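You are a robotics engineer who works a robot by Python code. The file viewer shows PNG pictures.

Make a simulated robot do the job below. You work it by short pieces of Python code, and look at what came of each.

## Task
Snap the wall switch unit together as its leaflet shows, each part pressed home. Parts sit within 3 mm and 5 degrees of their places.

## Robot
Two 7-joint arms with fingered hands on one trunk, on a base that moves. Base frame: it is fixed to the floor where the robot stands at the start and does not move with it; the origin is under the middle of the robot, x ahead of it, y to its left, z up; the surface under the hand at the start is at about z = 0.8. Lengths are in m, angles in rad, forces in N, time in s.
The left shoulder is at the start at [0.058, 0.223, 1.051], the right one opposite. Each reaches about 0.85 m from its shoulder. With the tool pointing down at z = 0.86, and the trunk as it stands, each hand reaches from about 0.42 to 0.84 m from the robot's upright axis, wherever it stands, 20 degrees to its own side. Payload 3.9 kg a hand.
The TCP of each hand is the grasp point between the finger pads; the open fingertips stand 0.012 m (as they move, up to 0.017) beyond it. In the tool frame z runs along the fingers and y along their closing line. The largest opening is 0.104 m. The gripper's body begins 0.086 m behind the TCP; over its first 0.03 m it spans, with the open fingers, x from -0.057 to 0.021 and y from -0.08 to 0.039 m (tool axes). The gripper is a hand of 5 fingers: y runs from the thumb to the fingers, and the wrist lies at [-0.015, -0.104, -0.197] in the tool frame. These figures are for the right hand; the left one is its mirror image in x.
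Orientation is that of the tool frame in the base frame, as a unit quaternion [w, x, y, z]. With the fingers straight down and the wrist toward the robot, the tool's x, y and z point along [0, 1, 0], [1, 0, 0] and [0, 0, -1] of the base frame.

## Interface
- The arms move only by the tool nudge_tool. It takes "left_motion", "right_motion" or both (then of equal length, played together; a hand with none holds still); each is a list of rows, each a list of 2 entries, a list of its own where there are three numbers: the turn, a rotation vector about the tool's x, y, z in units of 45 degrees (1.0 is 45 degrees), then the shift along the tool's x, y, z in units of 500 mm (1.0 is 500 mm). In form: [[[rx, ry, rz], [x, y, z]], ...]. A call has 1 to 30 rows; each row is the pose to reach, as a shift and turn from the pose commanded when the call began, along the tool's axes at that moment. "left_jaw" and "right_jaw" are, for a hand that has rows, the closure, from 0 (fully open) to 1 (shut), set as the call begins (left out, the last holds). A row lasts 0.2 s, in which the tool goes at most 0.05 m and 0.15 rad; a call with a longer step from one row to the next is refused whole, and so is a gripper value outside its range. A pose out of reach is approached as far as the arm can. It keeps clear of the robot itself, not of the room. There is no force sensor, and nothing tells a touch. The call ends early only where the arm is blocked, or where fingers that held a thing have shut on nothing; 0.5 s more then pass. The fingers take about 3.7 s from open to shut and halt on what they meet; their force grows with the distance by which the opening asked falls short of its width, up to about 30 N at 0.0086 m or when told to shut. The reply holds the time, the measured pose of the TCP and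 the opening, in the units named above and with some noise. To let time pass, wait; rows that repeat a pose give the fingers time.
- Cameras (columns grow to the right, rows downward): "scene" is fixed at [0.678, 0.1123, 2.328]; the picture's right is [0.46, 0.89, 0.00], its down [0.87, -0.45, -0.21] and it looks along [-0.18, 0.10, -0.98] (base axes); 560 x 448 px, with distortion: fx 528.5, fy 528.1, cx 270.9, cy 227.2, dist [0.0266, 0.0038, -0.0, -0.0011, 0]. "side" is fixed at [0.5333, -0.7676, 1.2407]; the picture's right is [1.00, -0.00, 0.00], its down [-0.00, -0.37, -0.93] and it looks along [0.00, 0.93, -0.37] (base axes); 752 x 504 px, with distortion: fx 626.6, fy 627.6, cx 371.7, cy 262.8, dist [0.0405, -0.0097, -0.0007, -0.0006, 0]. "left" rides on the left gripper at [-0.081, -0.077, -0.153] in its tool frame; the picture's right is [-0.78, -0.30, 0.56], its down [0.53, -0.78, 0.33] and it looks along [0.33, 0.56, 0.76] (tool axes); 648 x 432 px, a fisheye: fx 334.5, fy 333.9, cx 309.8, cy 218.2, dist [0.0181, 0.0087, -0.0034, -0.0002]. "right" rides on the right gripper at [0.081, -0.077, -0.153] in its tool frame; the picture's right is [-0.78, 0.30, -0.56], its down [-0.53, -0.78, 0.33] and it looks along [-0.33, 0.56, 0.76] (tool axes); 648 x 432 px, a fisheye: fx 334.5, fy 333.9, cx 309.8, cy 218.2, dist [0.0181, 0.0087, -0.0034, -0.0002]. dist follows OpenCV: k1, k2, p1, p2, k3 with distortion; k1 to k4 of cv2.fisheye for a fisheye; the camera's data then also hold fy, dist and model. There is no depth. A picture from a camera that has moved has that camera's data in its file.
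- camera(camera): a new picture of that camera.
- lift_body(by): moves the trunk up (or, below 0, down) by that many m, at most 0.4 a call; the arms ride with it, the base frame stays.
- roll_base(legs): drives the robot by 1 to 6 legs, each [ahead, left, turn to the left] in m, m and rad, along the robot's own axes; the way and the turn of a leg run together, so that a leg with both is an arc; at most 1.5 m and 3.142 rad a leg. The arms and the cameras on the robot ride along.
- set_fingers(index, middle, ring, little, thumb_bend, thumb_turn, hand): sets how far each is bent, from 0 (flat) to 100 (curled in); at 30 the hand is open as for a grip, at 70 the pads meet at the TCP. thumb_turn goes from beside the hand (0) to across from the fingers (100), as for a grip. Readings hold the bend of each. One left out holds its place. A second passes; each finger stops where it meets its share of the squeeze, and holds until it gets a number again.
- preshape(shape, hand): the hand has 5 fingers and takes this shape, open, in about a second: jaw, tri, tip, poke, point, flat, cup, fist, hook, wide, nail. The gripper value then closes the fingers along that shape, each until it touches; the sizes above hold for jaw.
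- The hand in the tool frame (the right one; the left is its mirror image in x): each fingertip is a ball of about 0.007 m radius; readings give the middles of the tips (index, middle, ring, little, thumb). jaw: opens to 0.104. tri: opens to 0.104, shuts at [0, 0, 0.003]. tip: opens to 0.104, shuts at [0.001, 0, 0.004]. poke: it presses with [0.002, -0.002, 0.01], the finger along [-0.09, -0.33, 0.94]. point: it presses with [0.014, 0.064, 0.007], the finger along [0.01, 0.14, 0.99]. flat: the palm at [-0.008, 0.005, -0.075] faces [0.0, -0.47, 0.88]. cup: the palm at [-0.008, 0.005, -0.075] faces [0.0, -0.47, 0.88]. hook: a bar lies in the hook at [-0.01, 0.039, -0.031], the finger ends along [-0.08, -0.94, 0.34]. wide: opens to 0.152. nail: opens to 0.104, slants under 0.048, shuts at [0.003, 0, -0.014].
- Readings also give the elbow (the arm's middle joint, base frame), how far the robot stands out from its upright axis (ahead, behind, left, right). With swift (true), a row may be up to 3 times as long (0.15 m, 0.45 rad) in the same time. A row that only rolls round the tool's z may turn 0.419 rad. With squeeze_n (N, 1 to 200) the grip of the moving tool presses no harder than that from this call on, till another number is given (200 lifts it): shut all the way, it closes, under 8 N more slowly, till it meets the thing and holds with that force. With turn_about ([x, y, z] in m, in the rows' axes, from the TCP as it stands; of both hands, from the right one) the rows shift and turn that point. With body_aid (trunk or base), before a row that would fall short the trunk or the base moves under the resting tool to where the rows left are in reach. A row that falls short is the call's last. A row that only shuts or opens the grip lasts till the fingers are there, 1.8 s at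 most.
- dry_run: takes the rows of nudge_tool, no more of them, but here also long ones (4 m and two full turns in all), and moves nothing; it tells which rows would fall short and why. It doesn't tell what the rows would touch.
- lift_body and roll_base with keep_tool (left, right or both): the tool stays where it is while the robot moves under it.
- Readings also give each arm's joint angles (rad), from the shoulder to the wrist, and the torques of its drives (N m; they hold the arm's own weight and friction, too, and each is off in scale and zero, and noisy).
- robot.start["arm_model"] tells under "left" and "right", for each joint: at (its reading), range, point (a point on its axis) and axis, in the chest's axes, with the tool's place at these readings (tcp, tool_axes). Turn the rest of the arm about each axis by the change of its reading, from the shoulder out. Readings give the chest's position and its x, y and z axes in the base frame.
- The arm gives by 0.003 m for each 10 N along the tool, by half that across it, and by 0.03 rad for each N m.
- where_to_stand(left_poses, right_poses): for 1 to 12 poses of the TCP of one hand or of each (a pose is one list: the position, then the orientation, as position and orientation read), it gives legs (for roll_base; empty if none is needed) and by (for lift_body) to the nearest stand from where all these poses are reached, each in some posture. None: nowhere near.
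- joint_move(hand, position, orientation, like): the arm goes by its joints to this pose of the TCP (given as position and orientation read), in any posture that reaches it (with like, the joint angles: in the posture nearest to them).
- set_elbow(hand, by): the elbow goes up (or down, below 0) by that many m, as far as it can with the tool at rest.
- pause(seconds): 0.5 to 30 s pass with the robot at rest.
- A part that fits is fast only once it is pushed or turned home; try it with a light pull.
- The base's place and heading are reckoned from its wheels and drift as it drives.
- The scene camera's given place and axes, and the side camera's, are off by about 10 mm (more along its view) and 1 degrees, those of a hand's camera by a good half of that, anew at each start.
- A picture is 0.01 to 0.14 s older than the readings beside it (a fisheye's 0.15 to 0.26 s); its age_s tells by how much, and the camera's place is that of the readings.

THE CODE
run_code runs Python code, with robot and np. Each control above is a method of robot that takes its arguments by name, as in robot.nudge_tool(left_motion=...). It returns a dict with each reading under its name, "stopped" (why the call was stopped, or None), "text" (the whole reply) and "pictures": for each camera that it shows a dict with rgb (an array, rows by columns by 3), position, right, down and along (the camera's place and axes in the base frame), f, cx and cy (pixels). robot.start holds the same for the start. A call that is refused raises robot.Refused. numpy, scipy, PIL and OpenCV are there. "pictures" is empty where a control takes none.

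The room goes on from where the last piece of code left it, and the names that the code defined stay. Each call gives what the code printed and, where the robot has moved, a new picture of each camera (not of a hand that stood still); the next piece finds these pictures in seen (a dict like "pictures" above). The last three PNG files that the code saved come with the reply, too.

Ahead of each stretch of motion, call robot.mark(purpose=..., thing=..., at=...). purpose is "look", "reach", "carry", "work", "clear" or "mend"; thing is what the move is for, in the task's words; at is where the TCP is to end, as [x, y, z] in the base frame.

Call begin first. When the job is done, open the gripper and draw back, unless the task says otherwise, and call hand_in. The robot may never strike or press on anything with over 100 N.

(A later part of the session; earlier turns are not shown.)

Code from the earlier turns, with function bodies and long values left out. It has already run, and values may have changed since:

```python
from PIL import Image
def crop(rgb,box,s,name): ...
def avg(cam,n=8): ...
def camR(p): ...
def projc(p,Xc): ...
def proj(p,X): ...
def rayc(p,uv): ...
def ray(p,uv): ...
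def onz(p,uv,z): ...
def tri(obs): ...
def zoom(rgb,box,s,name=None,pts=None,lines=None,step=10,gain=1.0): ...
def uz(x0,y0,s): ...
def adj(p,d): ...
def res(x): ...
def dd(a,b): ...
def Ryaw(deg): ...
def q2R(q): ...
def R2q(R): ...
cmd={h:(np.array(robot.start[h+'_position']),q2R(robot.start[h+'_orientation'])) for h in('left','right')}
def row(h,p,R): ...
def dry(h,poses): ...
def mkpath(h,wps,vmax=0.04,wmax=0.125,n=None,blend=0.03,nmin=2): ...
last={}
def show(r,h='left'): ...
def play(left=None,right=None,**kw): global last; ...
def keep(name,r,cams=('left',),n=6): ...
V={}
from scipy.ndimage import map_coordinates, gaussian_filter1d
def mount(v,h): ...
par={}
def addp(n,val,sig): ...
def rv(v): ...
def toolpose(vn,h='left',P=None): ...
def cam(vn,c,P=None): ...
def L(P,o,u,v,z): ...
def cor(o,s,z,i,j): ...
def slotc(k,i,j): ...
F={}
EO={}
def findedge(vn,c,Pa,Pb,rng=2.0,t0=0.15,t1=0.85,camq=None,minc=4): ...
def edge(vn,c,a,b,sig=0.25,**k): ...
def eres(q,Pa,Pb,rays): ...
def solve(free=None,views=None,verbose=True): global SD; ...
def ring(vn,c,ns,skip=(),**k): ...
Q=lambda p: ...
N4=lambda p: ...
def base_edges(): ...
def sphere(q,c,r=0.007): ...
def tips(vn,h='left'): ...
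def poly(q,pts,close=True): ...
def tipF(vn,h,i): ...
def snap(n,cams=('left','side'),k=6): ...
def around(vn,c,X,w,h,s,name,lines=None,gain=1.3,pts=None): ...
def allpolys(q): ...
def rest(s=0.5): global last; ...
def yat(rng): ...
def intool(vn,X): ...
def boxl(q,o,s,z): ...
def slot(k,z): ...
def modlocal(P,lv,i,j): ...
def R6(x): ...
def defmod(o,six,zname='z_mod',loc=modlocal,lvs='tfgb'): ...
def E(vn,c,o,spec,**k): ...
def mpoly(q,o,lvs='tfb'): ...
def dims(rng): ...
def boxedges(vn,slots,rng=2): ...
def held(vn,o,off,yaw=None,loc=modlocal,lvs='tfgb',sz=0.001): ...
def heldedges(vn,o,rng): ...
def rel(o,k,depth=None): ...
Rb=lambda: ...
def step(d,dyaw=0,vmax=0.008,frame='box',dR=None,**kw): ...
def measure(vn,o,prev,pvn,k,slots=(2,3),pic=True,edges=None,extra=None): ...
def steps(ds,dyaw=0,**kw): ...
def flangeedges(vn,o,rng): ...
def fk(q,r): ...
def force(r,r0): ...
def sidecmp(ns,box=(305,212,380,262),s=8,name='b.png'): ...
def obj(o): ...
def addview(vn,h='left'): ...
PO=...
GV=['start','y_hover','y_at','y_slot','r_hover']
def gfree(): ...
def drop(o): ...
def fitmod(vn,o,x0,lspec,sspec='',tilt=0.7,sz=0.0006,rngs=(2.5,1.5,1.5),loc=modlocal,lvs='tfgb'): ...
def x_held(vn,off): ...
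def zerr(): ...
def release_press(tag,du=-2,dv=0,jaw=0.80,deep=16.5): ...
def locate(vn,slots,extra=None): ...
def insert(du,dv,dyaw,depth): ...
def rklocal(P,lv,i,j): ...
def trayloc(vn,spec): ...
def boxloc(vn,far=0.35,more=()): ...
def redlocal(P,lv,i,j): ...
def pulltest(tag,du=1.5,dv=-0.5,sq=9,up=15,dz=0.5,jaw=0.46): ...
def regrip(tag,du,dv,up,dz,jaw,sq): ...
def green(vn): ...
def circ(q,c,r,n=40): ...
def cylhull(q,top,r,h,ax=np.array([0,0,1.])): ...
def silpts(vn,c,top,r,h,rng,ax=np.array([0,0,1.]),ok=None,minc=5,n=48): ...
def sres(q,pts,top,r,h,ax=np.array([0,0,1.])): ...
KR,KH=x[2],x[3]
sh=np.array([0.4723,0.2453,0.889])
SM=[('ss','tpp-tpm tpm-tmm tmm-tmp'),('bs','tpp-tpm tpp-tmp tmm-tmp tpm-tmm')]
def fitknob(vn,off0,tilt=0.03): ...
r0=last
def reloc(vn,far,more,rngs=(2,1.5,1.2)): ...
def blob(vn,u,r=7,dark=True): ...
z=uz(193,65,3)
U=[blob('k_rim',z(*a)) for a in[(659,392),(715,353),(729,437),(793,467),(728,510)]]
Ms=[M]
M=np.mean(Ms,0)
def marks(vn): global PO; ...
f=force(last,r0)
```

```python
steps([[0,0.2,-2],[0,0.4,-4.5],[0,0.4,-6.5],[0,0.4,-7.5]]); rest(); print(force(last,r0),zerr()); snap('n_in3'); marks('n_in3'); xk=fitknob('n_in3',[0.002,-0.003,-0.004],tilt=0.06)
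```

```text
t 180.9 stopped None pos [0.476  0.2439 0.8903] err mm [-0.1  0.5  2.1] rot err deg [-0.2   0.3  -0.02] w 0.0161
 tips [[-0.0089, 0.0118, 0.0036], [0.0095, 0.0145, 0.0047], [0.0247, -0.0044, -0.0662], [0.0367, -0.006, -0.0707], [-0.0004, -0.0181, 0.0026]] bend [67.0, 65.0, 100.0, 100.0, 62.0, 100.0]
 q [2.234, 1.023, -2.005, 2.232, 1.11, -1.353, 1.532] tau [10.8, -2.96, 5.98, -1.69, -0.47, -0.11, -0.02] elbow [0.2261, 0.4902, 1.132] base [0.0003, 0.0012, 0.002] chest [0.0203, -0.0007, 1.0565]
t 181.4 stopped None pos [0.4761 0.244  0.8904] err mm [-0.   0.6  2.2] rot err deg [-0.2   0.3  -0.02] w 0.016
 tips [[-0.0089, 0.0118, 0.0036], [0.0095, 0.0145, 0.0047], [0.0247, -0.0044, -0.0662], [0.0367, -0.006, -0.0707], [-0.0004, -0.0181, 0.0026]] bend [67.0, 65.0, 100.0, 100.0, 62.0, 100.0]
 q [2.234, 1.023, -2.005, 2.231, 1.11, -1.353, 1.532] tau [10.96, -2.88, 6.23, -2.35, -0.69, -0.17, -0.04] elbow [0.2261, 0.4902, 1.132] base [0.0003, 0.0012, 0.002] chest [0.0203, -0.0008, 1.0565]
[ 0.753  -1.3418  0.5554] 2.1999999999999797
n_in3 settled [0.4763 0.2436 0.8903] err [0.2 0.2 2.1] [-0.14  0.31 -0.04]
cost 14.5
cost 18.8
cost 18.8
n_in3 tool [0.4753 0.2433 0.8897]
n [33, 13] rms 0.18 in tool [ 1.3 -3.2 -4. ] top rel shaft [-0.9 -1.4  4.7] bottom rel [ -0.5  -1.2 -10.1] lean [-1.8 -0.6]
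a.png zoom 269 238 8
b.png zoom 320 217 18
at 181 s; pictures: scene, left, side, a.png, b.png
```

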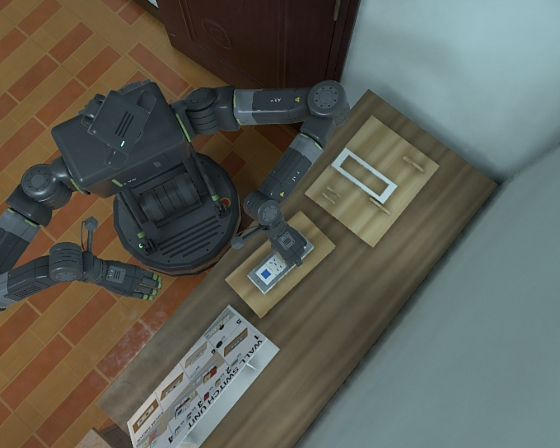

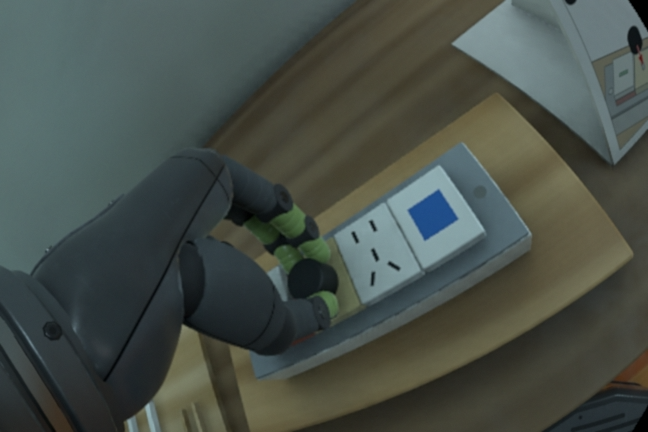

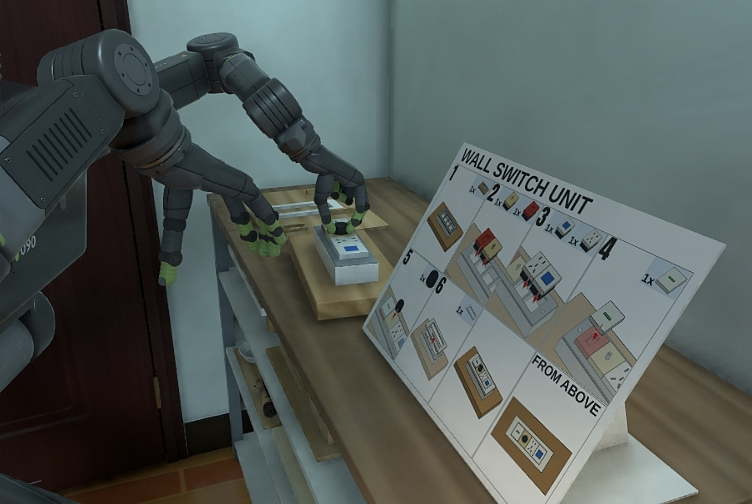

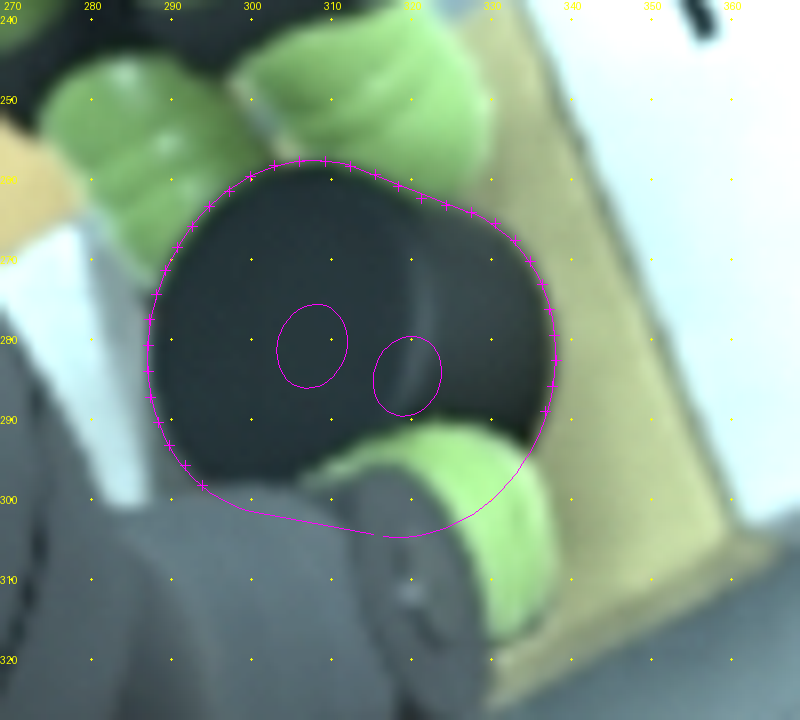

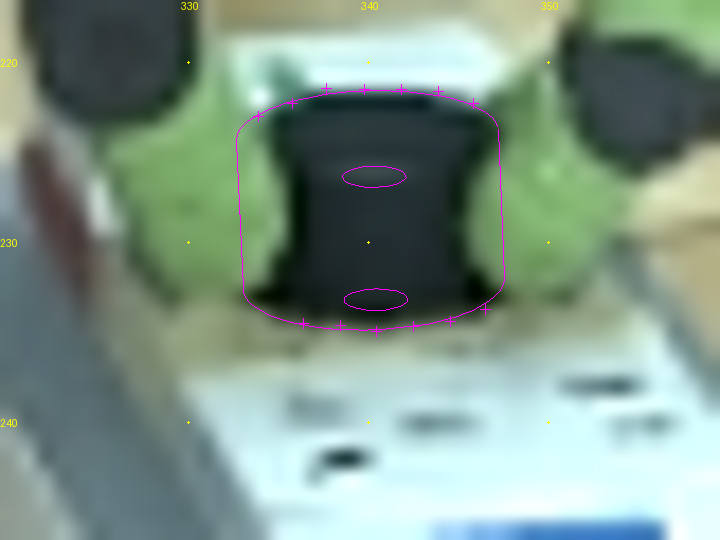

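```python
steps([[0,0,0],[0,0,0.5],[0,0,5],[-0.5,0.3,13],[-2.5,1,19],[-4.6,1.6,21]],left_jaw=0.66,squeeze_n=200)
play([cmd['left']],left_jaw=1.0); r0=last; snap('n_rel'); marks('n_rel')
def knobtop(vn):
    a=V[vn]['side']['f32'][:,338:343].mean((1,2)); out=[]
    for lo,hi,sg in((219,226,-1),(232,239,1)):
        yy=np.arange(lo-2,hi+2,0.02); pr=np.interp(yy,np.arange(len(a)),a); g=gaussian_filter1d(pr,30,order=1)*sg; g[(yy<lo)|(yy>hi)]=0; out.append(round(yy[np.argmax(g)],2))
    return out
print(knobtop('n_in3'),knobtop('n_rel')); print('shaft in tool',intool('n_rel',sh))
sidecmp(['n_in3','n_rel'],box=(313,203,368,243),s=10)
around('n_rel','left',sh,110,110,7,'a.png',lambda q:[cylhull(q,sh+[0,0,0.0045],KR,KH)[0]],gain=2)
```

```text
t 183.7 stopped None pos [0.4703 0.2445 0.9106] err mm [-1.   0.7  1.4] rot err deg [-0.11  0.23 -0.18] w 0.0349
 tips [[-0.0083, 0.0242, 0.0036], [0.0086, 0.0257, 0.0047], [0.0252, -0.0072, -0.0551], [0.0357, -0.008, -0.0625], [0.0, -0.0262, 0.0026]] bend [57.0, 56.0, 95.0, 96.0, 57.0, 100.0]
 q [2.274, 1.035, -1.97, 2.238, 1.169, -1.388, 1.501] tau [11.22, -3.58, 6.84, -2.46, -0.71, 0.19, -0.05] elbow [0.2201, 0.4975, 1.1359] base [0.0003, 0.0012, 0.002] chest [0.0201, -0.0005, 1.0565]
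t 185.5 stopped None pos [0.4704 0.2443 0.9104] err mm [-0.9  0.5  1.2] rot err deg [-0.11  0.23 -0.18] w 0.0
 tips [[-0.0072, 0.0024, 0.0045], [0.0099, 0.002, 0.0041], [0.0245, -0.0067, -0.0571], [0.037, -0.0084, -0.0638], [0.0, -0.0033, 0.002]] bend [70.0, 71.0, 96.0, 97.0, 70.0, 100.0]
 q [2.272, 1.035, -1.97, 2.238, 1.169, -1.388, 1.501] tau [11.2, -3.64, 6.73, -2.58, -0.78, 0.22, -0.01] elbow [0.2169, 0.4957, 1.135] base [0.0003, 0.0012, 0.002] chest [0.0202, -0.0004, 1.0565]
n_rel settled [0.4705 0.2446 0.9102] err [-0.8  0.8  1. ] [-0.13  0.23 -0.19]
cost 10.2
cost 13.1
cost 12.9
n_rel tool [0.4702 0.2444 0.9099]
[np.float64(221.5), np.float64(234.84)] [np.float64(222.04), np.float64(234.86)]
shaft in tool [0.0002 0.0022 0.0209]
a.png zoom 272 223 7
at 186 s; pictures: scene, left, side, b.png, a.png
```

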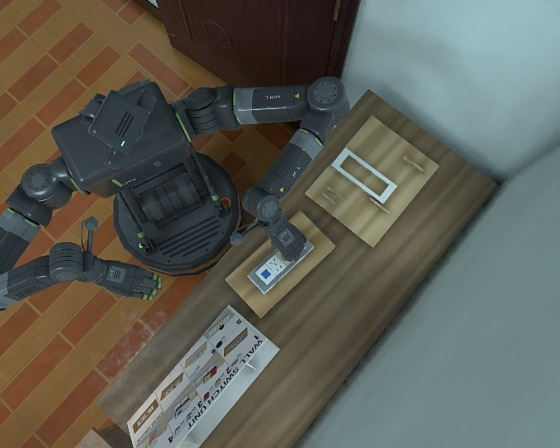

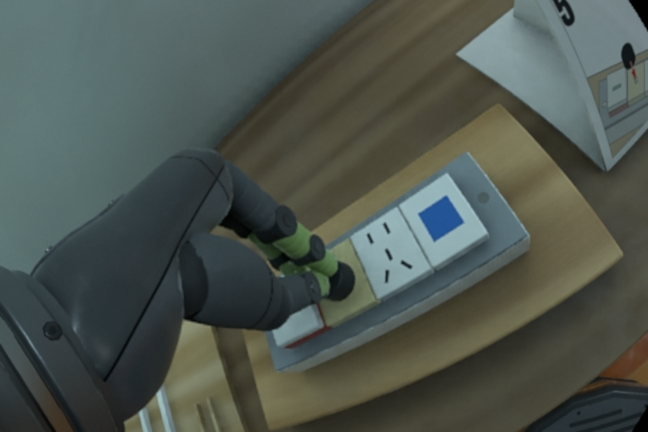

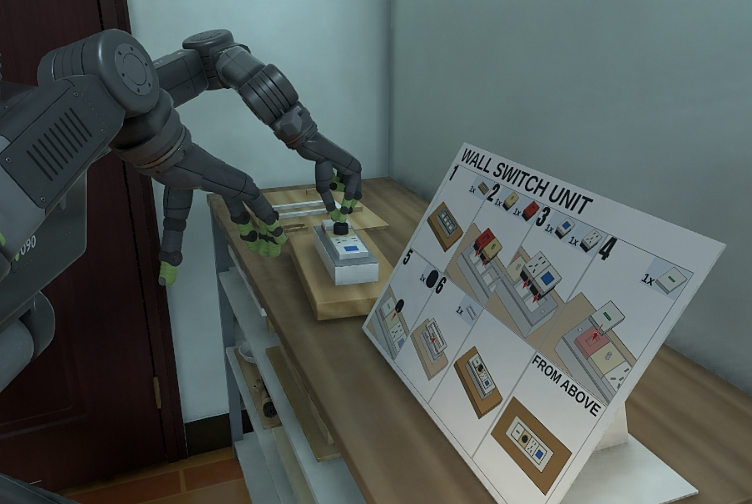

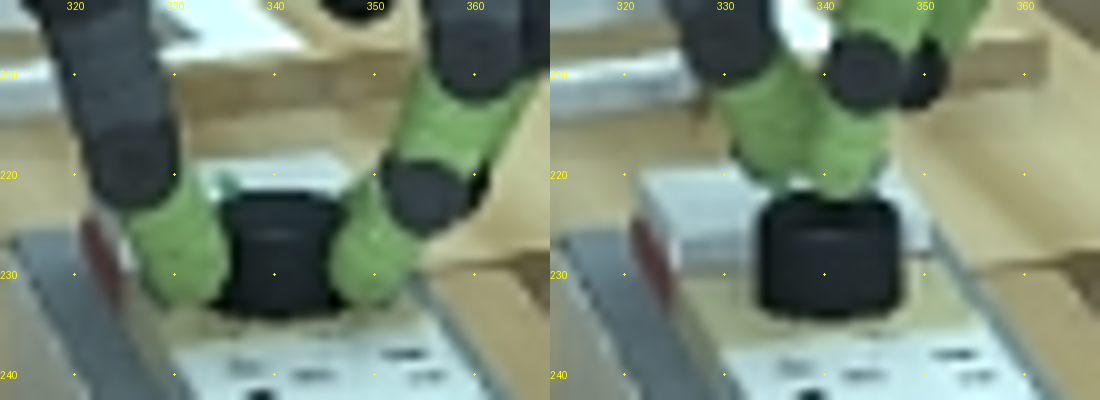

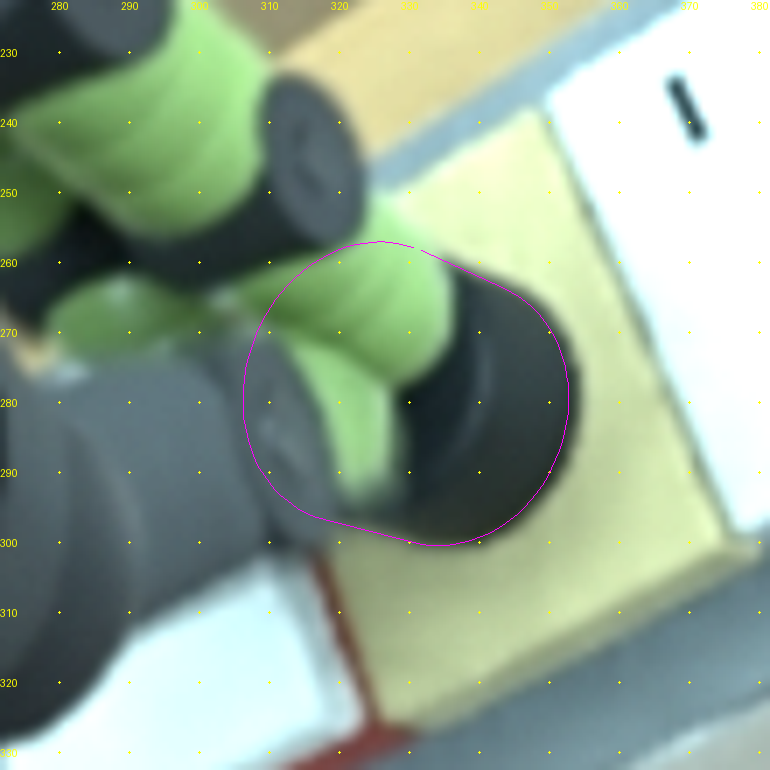

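```python
steps([[0.7,-1.3,-2],[0.7,-1.3,-6],[0.7,-1,-11],[0.7,-0.7,-15],[0.7,-0.7,-16]]); rest(); print('F',force(last,r0)); snap('n_press')
print(knobtop('n_rel'),knobtop('n_press'))
sidecmp(['n_rel','n_press'],box=(313,203,368,243),s=10)
```

```text
t 187.8 stopped None pos [0.4725 0.2424 0.9045] err mm [ 0.4 -0.9 11.3] rot err deg [-0.71 -0.18 -0.18] w 0.0
 tips [[-0.0069, -0.0004, 0.0033], [0.0105, 0.0007, 0.0025], [0.0248, -0.0049, -0.0641], [0.0369, -0.0055, -0.0708], [0.0008, -0.0002, 0.0007]] bend [71.0, 72.0, 100.0, 100.0, 72.0, 100.0]
 q [2.246, 1.031, -1.974, 2.239, 1.133, -1.372, 1.522] tau [3.64, -2.8, 0.43, -1.86, 0.58, -0.86, -0.26] elbow [0.2222, 0.4947, 1.1333] base [0.0003, 0.0012, 0.002] chest [0.0184, -0.0011, 1.0563]
t 188.3 stopped None pos [0.4725 0.2427 0.9044] err mm [ 0.4 -0.6 11.2] rot err deg [-0.71 -0.18 -0.18] w 0.0
 tips [[-0.0079, 0.0001, 0.0018], [0.0105, 0.0007, 0.0025], [0.0246, -0.0053, -0.0659], [0.0369, -0.0055, -0.0708], [0.0008, -0.0002, 0.0007]] bend [72.0, 72.0, 100.0, 100.0, 71.0, 100.0]
 q [2.246, 1.031, -1.974, 2.239, 1.131, -1.374, 1.522] tau [4.22, -2.86, 0.65, -1.45, 0.8, -0.15, -0.25] elbow [0.2245, 0.4973, 1.13] base [0.0003, 0.0012, 0.002] chest [0.0185, -0.0011, 1.0563]
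F [-0.812  -0.8908 17.3123]
n_press settled [0.472  0.2415 0.904 ] err [-0.1 -1.8 10.8] [-0.75 -0.17 -0.11]
[np.float64(222.04), np.float64(234.86)] [np.float64(225.14), np.float64(234.88)]
at 188 s; pictures: scene, left, side, b.png
```

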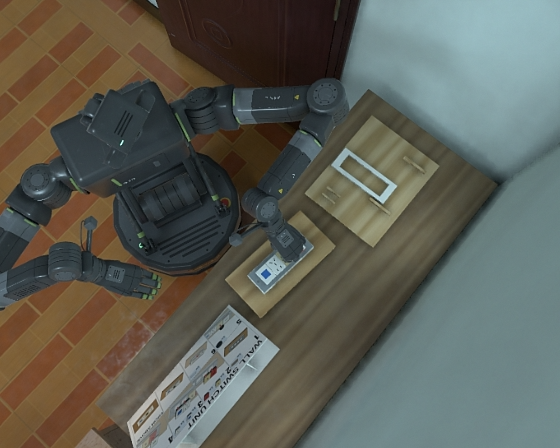

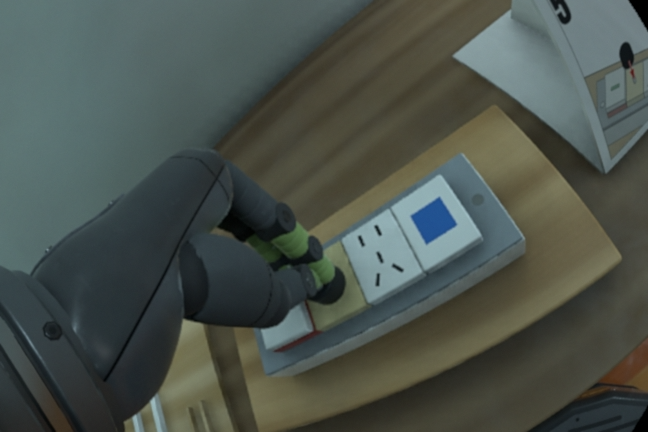

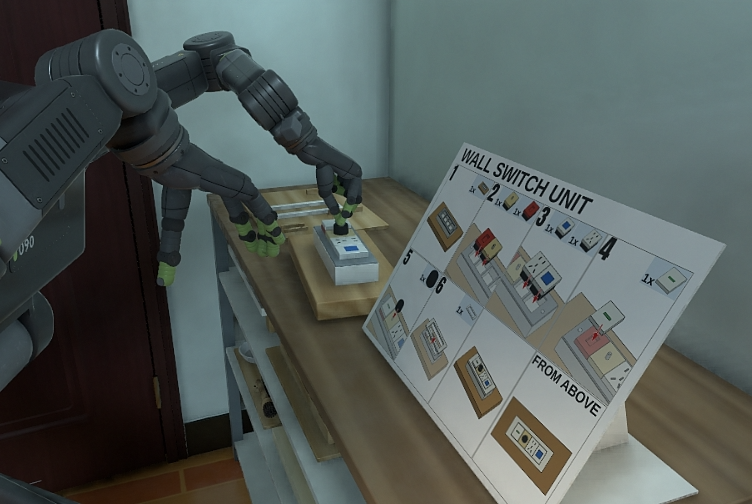

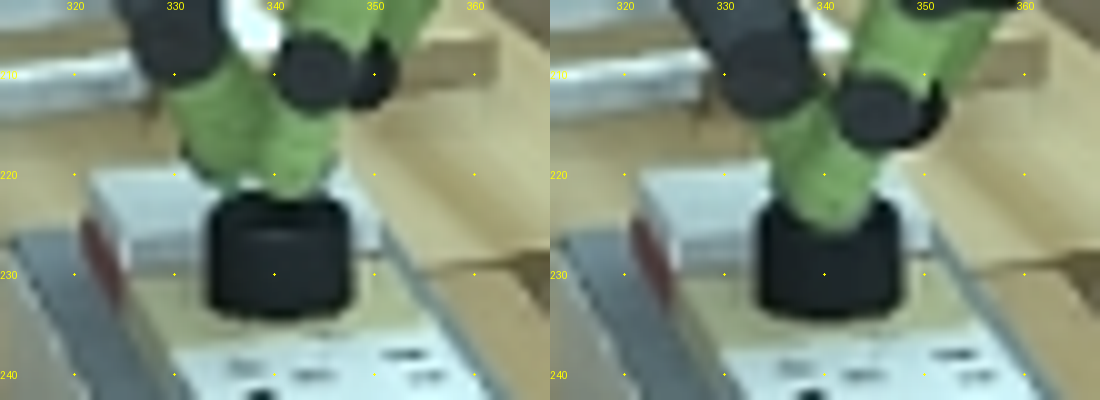

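```python
steps([[0,0.3,-2.5],[0,0.6,-4.5],[0,0.6,-5]]); rest(); print('F',force(last,r0)); snap('n_press2')
print(knobtop('n_rel'),knobtop('n_press'),knobtop('n_press2'))
def kb(vn):
    a=V[vn]['side']['f32'][231:238,334:347].mean(2); return (a/a[-2].mean()).mean(1).round(2)
for n in('n_in3','n_rel','n_press','n_press2'): print(n,kb(n))
sidecmp(['n_rel','n_press','n_press2'],box=(325,215,357,240),s=17)
marks('n_press'); marks('n_press2')
ims=[]
for n in('n_rel','n_press2'):
    around(n,'left',sh,80,80,7,'t.png',lambda q:[cylhull(q,sh+[0,0,0.0045],KR,KH)[0]],gain=2); ims.append(Image.open('t.png').copy())
import os; os.remove('t.png')
im=Image.new('RGB',(1120,560)); im.paste(ims[0],(0,0)); im.paste(ims[1],(560,0)); im.save('a.png')
```

```text
t 189.4 stopped None pos [0.4728 0.2433 0.9032] err mm [ 0.8 -0.6 15. ] rot err deg [-1.19 -0.24 -0.18] w 0.0
 tips [[-0.0078, -0.0025, 0.0022], [0.0092, 0.0013, 0.0017], [0.0246, -0.0053, -0.0659], [0.0369, -0.0055, -0.0708], [-0.0004, 0.0022, 0.0003]] bend [72.0, 72.0, 100.0, 100.0, 72.0, 100.0]
 q [2.243, 1.035, -1.972, 2.241, 1.121, -1.375, 1.525] tau [0.13, -3.92, -2.23, 0.73, 2.32, 0.22, -0.24] elbow [0.2233, 0.4951, 1.1313] base [0.0003, 0.0013, 0.002] chest [0.0179, -0.001, 1.0564]
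t 189.9 stopped None pos [0.4728 0.243  0.9032] err mm [ 0.8 -0.9 15. ] rot err deg [-1.22 -0.08 -0.18] w 0.0
 tips [[-0.0078, -0.0025, 0.0022], [0.0101, 0.0007, 0.0019], [0.0246, -0.0053, -0.0659], [0.0369, -0.0055, -0.0708], [-0.0004, 0.0022, 0.0003]] bend [72.0, 72.0, 100.0, 100.0, 72.0, 100.0]
 q [2.243, 1.035, -1.972, 2.241, 1.121, -1.375, 1.525] tau [-0.01, -3.8, -2.17, 0.5, 2.17, -0.09, -0.21] elbow [0.2233, 0.4951, 1.1313] base [0.0003, 0.0012, 0.002] chest [0.018, -0.001, 1.0563]
F [ 1.225   1.1635 25.9077]
n_press2 settled [0.4731 0.2429 0.9035] err [ 1.2 -1.  15.3] [-1.17 -0.09 -0.19]
[np.float64(222.04), np.float64(234.86)] [np.float64(225.14), np.float64(234.88)] [np.float64(224.72), np.float64(234.9)]
n_in3 [0.3  0.24 0.16 0.32 0.83 1.   1.27]
n_rel [0.23 0.22 0.19 0.32 0.84 1.   1.22]
n_press [0.22 0.21 0.18 0.3  0.82 1.   1.16]
n_press2 [0.22 0.22 0.18 0.31 0.83 1.   1.17]
cost 13.2
cost 15.8
cost 15.7
n_press tool [0.4723 0.2408 0.9035]
cost 11.6
cost 15.3
cost 15.5
n_press2 tool [0.4725 0.243  0.903 ]
t.png zoom 287 238 7
t.png zoom 279 240 7
at 190 s; pictures: scene, side, b.png, a.png
```

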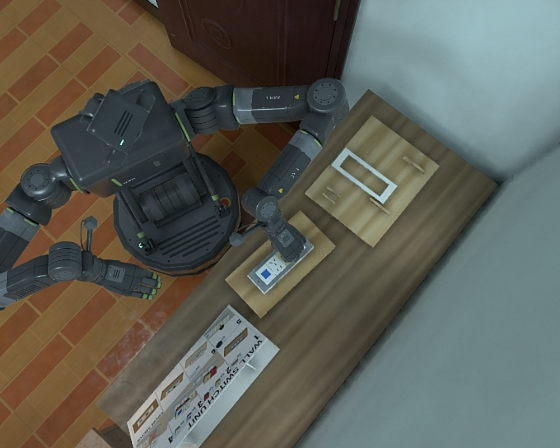

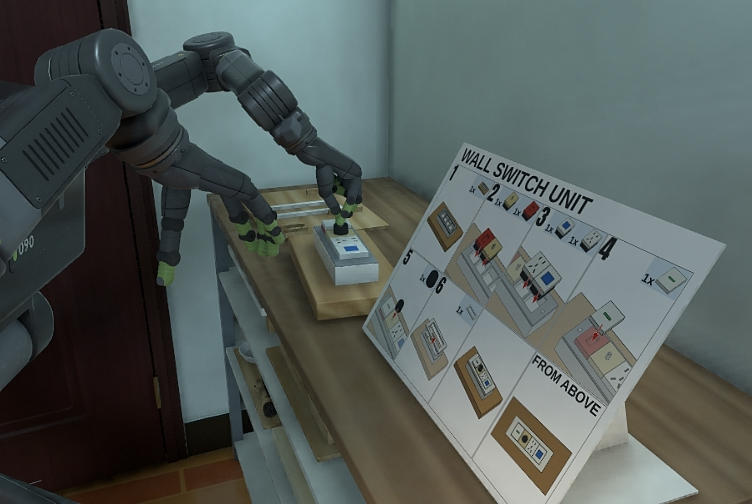

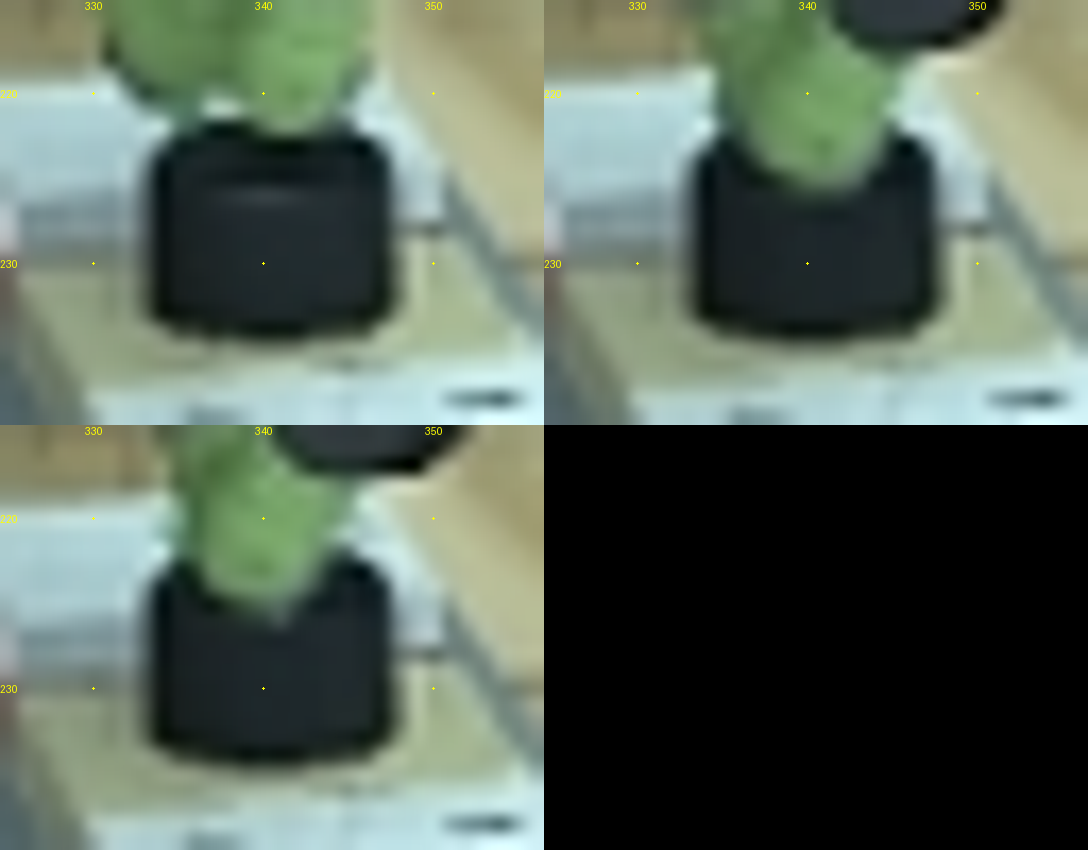

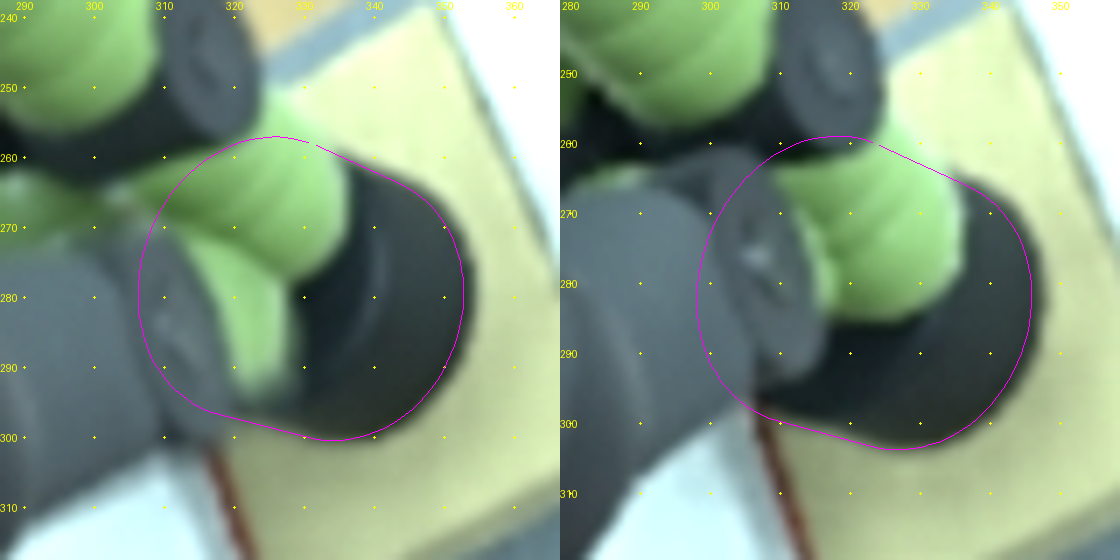

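```python
steps([[0,0,8],[0,0,17],[0,0,21]])
steps([[1,-0.3,0],[2.5,-0.7,0],[3.7,-1,0],[3.7,-1,0],[3.7,-1,-1],[3.7,-1,-7],[3.7,-1,-14],[3.7,-1,-19],[3.7,-1,-20]],left_jaw=0.66); ra=last; snap('n_free')
play([cmd['left']],left_jaw=1.0,squeeze_n=9); rest(); print('grip F',force(last,ra)); snap('n_regrip'); r1=last
steps([[0,0,1],[0,0,1.8]]); rest(); print('F',force(last,r1)); snap('n_pull')
for n in('n_rel','n_free','n_regrip','n_pull'): print(n,knobtop(n),kb(n))
sidecmp(['n_free','n_pull'],box=(325,215,357,240),s=17)
```

```text
t 191.8 stopped None pos [0.4701 0.2438 0.9102] err mm [-1.9 -0.1  1. ] rot err deg [-0.11  0.23 -0.09] w 0.0
 tips [[-0.0114, 0.0028, 0.0042], [0.0109, 0.0017, 0.0036], [0.025, -0.0054, -0.0612], [0.0353, -0.007, -0.0667], [0.0006, 0.0002, -0.0003]] bend [69.0, 71.0, 99.0, 100.0, 73.0, 100.0]
 q [2.267, 1.03, -1.977, 2.236, 1.162, -1.382, 1.508] tau [10.74, -4.18, 6.77, -2.55, -0.78, 0.23, -0.03] elbow [0.2214, 0.4965, 1.1367] base [0.0003, 0.0012, 0.002] chest [0.0183, 0.0001, 1.0585]
t 194.1 stopped None pos [0.4737 0.2443 0.8903] err mm [-2.1  0.4  1.1] rot err deg [-0.13  0.39 -0.02] w 0.0383
 tips [[-0.0084, 0.0253, 0.0038], [0.0092, 0.0251, 0.0036], [0.0244, -0.0065, -0.0553], [0.0375, -0.0091, -0.0617], [0.0002, -0.0262, 0.0016]] bend [56.0, 57.0, 95.0, 97.0, 55.0, 100.0]
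 q [2.215, 1.026, -1.993, 2.231, 1.103, -1.356, 1.529] tau [10.99, -2.91, 6.88, -2.0, -0.86, 0.1, 0.01] elbow [0.2255, 0.494, 1.1286] base [0.0003, 0.0012, 0.002] chest [0.0183, 0.0001, 1.0585]
n_free settled [0.4747 0.2441 0.89  ] err [-1.1  0.2  0.8] [-0.07  0.33 -0.07]
t 196.3 stopped None pos [0.4736 0.244  0.8902] err mm [-2.2  0.1  1. ] rot err deg [-0.13  0.39 -0.02] w 0.0186
 tips [[-0.0093, 0.0128, 0.0045], [0.0091, 0.0153, 0.0032], [0.0254, -0.0071, -0.0628], [0.0364, -0.0079, -0.0671], [0.0007, -0.0192, 0.0029]] bend [66.0, 64.0, 99.0, 100.0, 62.0, 100.0]
 q [2.215, 1.026, -1.993, 2.231, 1.101, -1.356, 1.531] tau [11.74, -3.57, 6.71, -2.42, -0.75, 0.07, -0.05] elbow [0.2255, 0.494, 1.1286] base [0.0003, 0.0012, 0.002] chest [0.0184, -0.0001, 1.0585]
t 196.8 stopped None pos [0.4736 0.244  0.8902] err mm [-2.2  0.1  1. ] rot err deg [-0.13  0.39 -0.02] w 0.0185
 tips [[-0.0093, 0.0128, 0.0045], [0.0091, 0.0153, 0.0032], [0.0251, -0.0065, -0.0654], [0.0371, -0.0062, -0.0703], [0.0007, -0.0192, 0.0029]] bend [66.0, 64.0, 100.0, 100.0, 62.0, 100.0]
 q [2.215, 1.026, -1.993, 2.231, 1.103, -1.356, 1.531] tau [11.41, -3.18, 6.67, -2.2, -0.81, 0.04, -0.03] elbow [0.2255, 0.494, 1.1286] base [0.0003, 0.0012, 0.002] chest [0.0184, -0.0001, 1.0585]
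grip F [ 0.1635 -0.2931 -0.0895]
n_regrip settled [0.4746 0.2438 0.8899] err [-1.2 -0.1  0.7] [-0.08  0.32 -0.07]
t 197.6 stopped None pos [0.4753 0.2436 0.8914] err mm [-0.5 -0.3  0.4] rot err deg [-0.13  0.39 -0.02] w 0.018
 tips [[-0.0093, 0.0128, 0.0045], [0.0091, 0.0159, 0.0035], [0.0253, -0.0027, -0.0664], [0.0374, -0.0064, -0.0707], [-0.0003, -0.0178, 0.0031]] bend [65.0, 64.0, 100.0, 100.0, 62.0, 100.0]
 q [2.217, 1.026, -1.991, 2.232, 1.107, -1.36, 1.531] tau [12.73, -2.83, 7.87, -2.16, -1.13, 0.2, 0.06] elbow [0.2255, 0.494, 1.1286] base [0.0003, 0.0012, 0.002] chest [0.0188, 0.0002, 1.0584]
t 198.1 stopped None pos [0.4753 0.2437 0.8913] err mm [-0.5 -0.2  0.3] rot err deg [-0.13  0.39 -0.02] w 0.018
 tips [[-0.0093, 0.0128, 0.0045], [0.009, 0.0152, 0.004], [0.0253, -0.0027, -0.0664], [0.0374, -0.0064, -0.0707], [-0.0003, -0.0178, 0.0031]] bend [66.0, 64.0, 100.0, 100.0, 62.0, 100.0]
 q [2.217, 1.026, -1.991, 2.234, 1.105, -1.36, 1.531] tau [12.83, -3.07, 8.08, -2.51, -1.09, 0.18, 0.02] elbow [0.2255, 0.494, 1.1286] base [0.0003, 0.0012, 0.002] chest [0.0188, 0.0002, 1.0585]
F [ 0.1153  0.3634 -3.672 ]
n_pull settled [0.4748 0.2434 0.8914] err [-1.  -0.5  0.4] [-0.13  0.32 -0.09]
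n_rel [np.float64(222.04), np.float64(234.86)] [0.23 0.22 0.19 0.32 0.84 1.   1.22]
n_free [np.float64(221.5), np.float64(234.88)] [0.22 0.21 0.18 0.31 0.82 1.   1.19]
n_regrip [np.float64(221.5), np.float64(234.9)] [0.23 0.2  0.16 0.3  0.8  1.   1.2 ]
n_pull [np.float64(221.5), np.float64(234.9)] [0.23 0.19 0.17 0.31 0.81 1.   1.2 ]
at 198 s; pictures: scene, left, side, b.png
```

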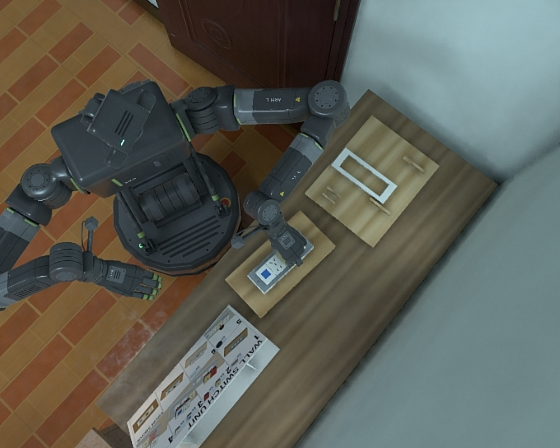

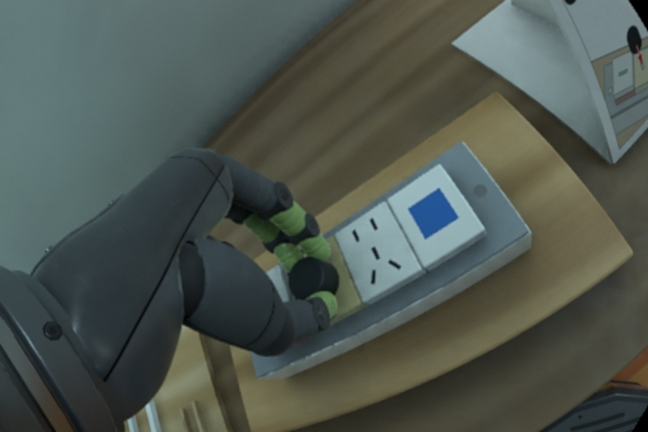

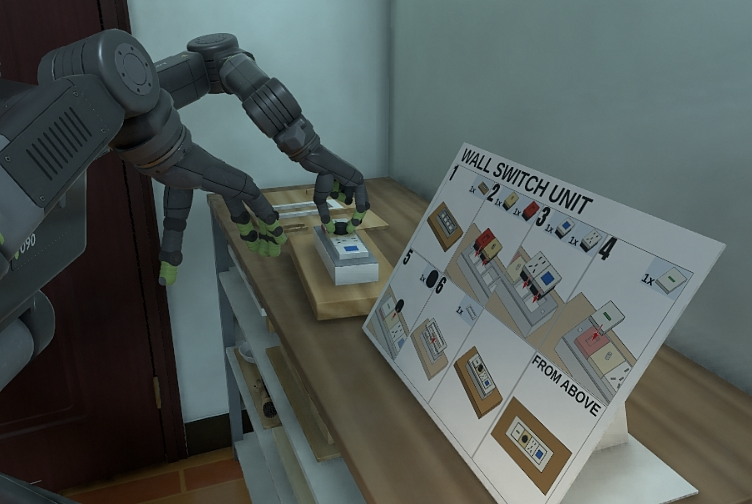

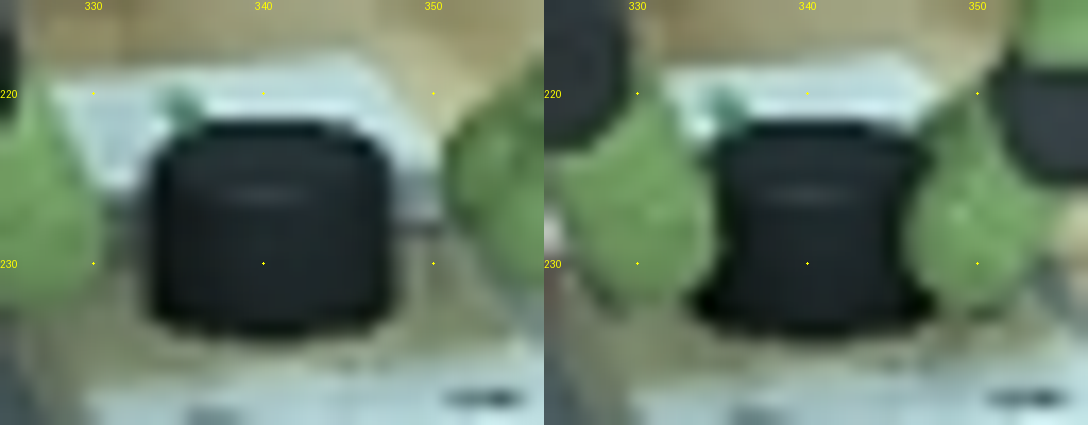

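```python
def kx(vn):
    a=V[vn]['side']['f32'][234:236,332:349].mean(2); bg=np.linspace(a[:,:2].mean(),a[:,-2:].mean(),17); w=np.clip(1-a/bg,0,None); return round((w*np.arange(332,349)).sum()/w.sum(),2),round(w.sum(),2)
for n in('n_in3','n_rel','n_press','n_press2','n_free','n_regrip','n_pull'): print(n,kx(n))
for n in('n_free','n_regrip','n_pull'):
    marks(n); fitknob(n,intool(n,sh+[0,-0.0008,0.0045]),tilt=0.01)
# frame from the blue hover view
vn='b_hover'
ring(vn,'left',Q('fr'),skip=(0,3)); ring(vn,'left',Q('fi')); edge(vn,'left','frNL','frFL'); edge(vn,'left','frNL','frNR')
E(vn,'left','blue','tpp-tpm tpp-tmp fpm-fmm fmm-fmp,.05,.6'); edge(vn,'left','trFR','trNR',t0=.05,t1=.8)
GV+=['b_hover','n_hover']
solve(free=['frame','s_frame','s_fin','z_frame','blue','v_b_hoverleft'],views=GV)
around('b_hover','left',L(par,'frame',0,0,par['z_frame']),290,260,4,'c.png',lambda q:[poly(q,Q('fr')),poly(q,Q('fi'))])
```

```text
n_in3 (np.float64(340.12), np.float32(8.78))
n_rel (np.float64(340.28), np.float32(11.05))
n_press (np.float64(340.35), np.float32(11.28))
n_press2 (np.float64(340.27), np.float32(11.18))
n_free (np.float64(340.3), np.float32(9.27))
n_regrip (np.float64(340.34), np.float32(8.86))
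n_pull (np.float64(340.22), np.float32(8.94))
cost 9.4
cost 14.3
cost 14.1
n_free tool [0.475  0.2443 0.8898]
n [32, 23] rms 0.3 in tool [ 0.6 -2.9 -3.6] top rel shaft [-0.6 -1.1  4.4] bottom rel [ -0.5  -1.2 -10.4] lean [-0.5  0.2]
a.png zoom 271 238 8
b.png zoom 320 217 18
cost 9.0
cost 11.8
cost 11.7
n_regrip tool [0.4747 0.2438 0.8897]
n [32, 13] rms 0.26 in tool [ 0.8 -2.5 -3.9] top rel shaft [-0.7 -1.3  4.6] bottom rel [ -0.6  -1.3 -10.2] lean [-0.3 -0. ]
a.png zoom 270 237 8
b.png zoom 320 217 18
cost 13.3
cost 16.6
cost 16.8
n_pull tool [0.4742 0.2436 0.8904]
n [32, 13] rms 0.26 in tool [ 1.  -2.2 -3.2] top rel shaft [-0.8 -1.3  4.6] bottom rel [ -0.7  -1.3 -10.2] lean [-0.4  0.1]
a.png zoom 270 237 8
b.png zoom 320 217 18
cost 545.4
blue [0.2953 0.65   7.892 ] +- [0.0001 0.0001 0.3412]
frame [  0.3594   0.5746 113.116 ] +- [0.0001 0.0001 0.0704]
s_frame [0.0716 0.1952] +- [0.0001 0.0002]
s_fin [0.0485 0.1532] +- [0.0002 0.0002]
z_frame [0.8177] +- [0.0001]
c.png zoom 278 40 4
at 198 s; pictures: a.png, b.png, c.png
```

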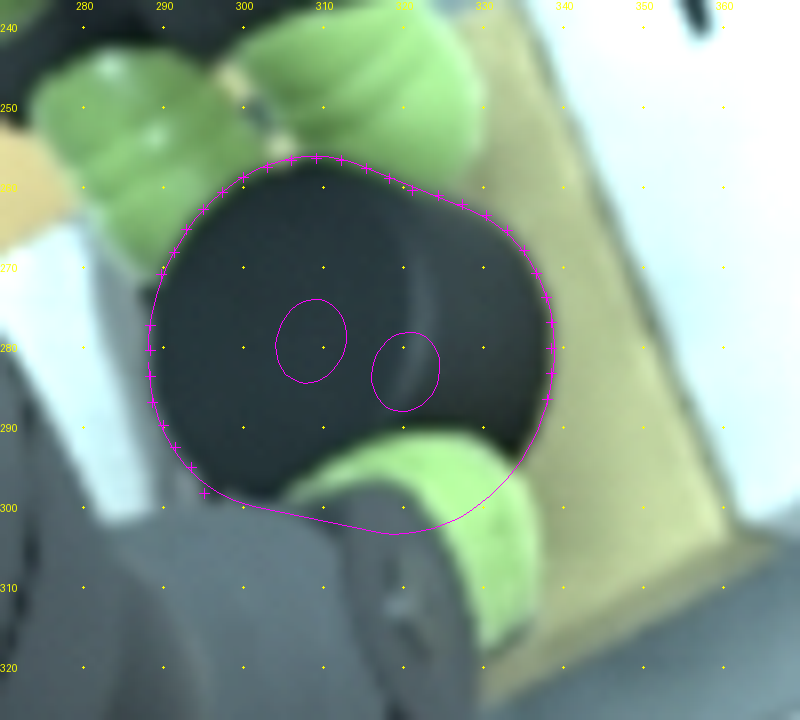

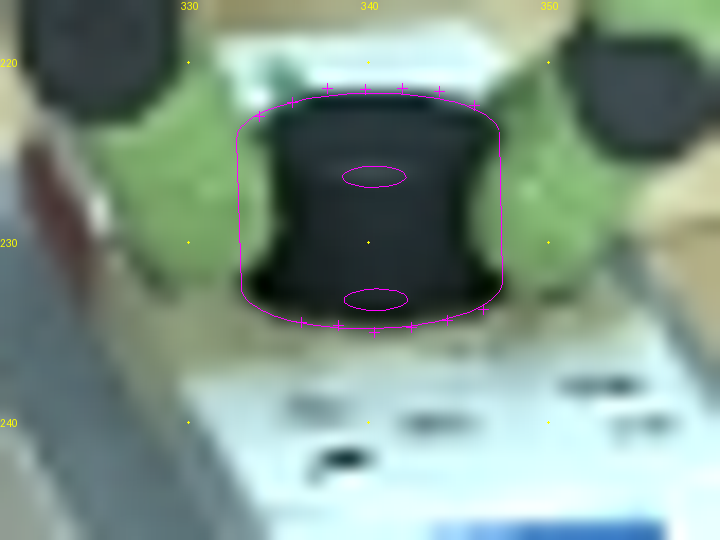

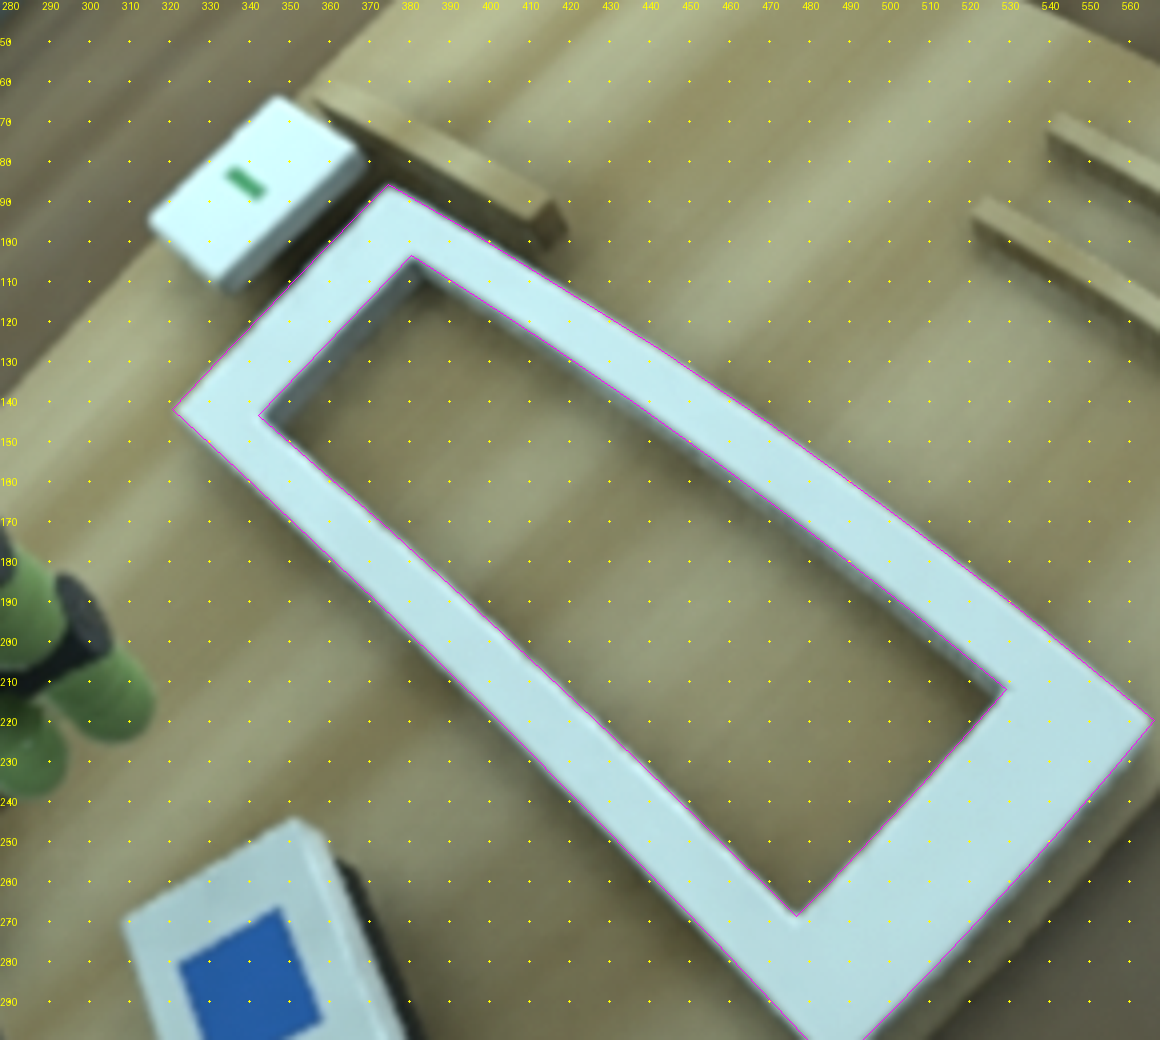

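```python
fc=L(par,'frame',0,0,par['z_frame']); yw=par['frame'][2]
robot.mark(purpose='reach',thing='cover frame',at=[float(fc[0]),float(fc[1]),0.821])
p0,R0=cmd['left']
pl=[(p0-[0,0,0.0012],R0),(p0-[0,0,0.001],R0),(p0+[0,0,0.0005],R0)]+mkpath('left',[(p0+[0,0,0.035],R0),(fc+[0.008,-0.025,0.06],yw-5),(fc+[0.001,-0.001,0.03],yw)],vmax=0.036,blend=0.016)
print(len(pl)); print(np.array([p for p,R in pl])[:7]); t=dry('left',pl); print(t); assert 'every row' in t
play(pl,left_jaw=0.19,squeeze_n=200); rest(); snap('f_hover',('left','side','scene')); print(knobtop('f_hover'))
around('f_hover','left',fc,420,330,3,'a.png',lambda q:[allpolys(q)[i] for i in(5,6,7)],gain=1.3)
```

```text
21
[[0.4758 0.2439 0.8898]
 [0.4758 0.2439 0.89  ]
 [0.4758 0.2439 0.8915]
 [0.4758 0.2439 0.9023]
 [0.475  0.2461 0.9211]
 [0.4682 0.2652 0.9226]
 [0.4604 0.2874 0.9191]]
every row is in reach
left fingertips at the last pose, as now bent (base frame): [[0.363, 0.59, 0.846], [0.345, 0.585, 0.846], [0.338, 0.561, 0.916], [0.328, 0.554, 0.921], [0.367, 0.558, 0.847]]
t 203.5 stopped None pos [0.3609 0.5748 0.8511] err mm [0.5 1.2 3.4] rot err deg [-0.07 -0.25  0.05] w 0.0845
 tips [[-0.0089, 0.0494, 0.0047], [0.0089, 0.0491, 0.0042], [0.0245, -0.0067, -0.0558], [0.0371, -0.0075, -0.0621], [0.0006, -0.0499, 0.0028]] bend [38.0, 38.0, 95.0, 96.0, 37.0, 98.0]
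 q [2.168, 1.513, -2.032, 1.847, 1.077, -1.951, 2.213] tau [6.57, -6.4, 6.84, -1.2, -0.57, -0.23, -0.04] elbow [0.0965, 0.5516, 1.0581] base [0.0003, 0.0012, 0.002] chest [0.019, 0.0029, 1.0575]
t 204.0 stopped None pos [0.3608 0.5749 0.8509] err mm [0.4 1.3 3.2] rot err deg [-0.07 -0.25  0.05] w 0.0845
 tips [[-0.0089, 0.0494, 0.0047], [0.0089, 0.0491, 0.0042], [0.0245, -0.0067, -0.0558], [0.0371, -0.0075, -0.0621], [0.0006, -0.0499, 0.0028]] bend [38.0, 38.0, 95.0, 96.0, 37.0, 98.0]
 q [2.166, 1.513, -2.032, 1.847, 1.077, -1.951, 2.213] tau [7.16, -5.75, 6.98, -1.11, -0.62, -0.29, -0.02] elbow [0.0935, 0.5471, 1.0585] base [0.0003, 0.0012, 0.002] chest [0.019, 0.003, 1.0575]
f_hover settled [0.3611 0.5743 0.8502] err [0.7 0.7 2.5] [-0.06 -0.25  0.05]
[np.float64(221.5), np.float64(234.86)]
a.png zoom 125 102 3
at 204 s; pictures: scene, left, side, a.png
```

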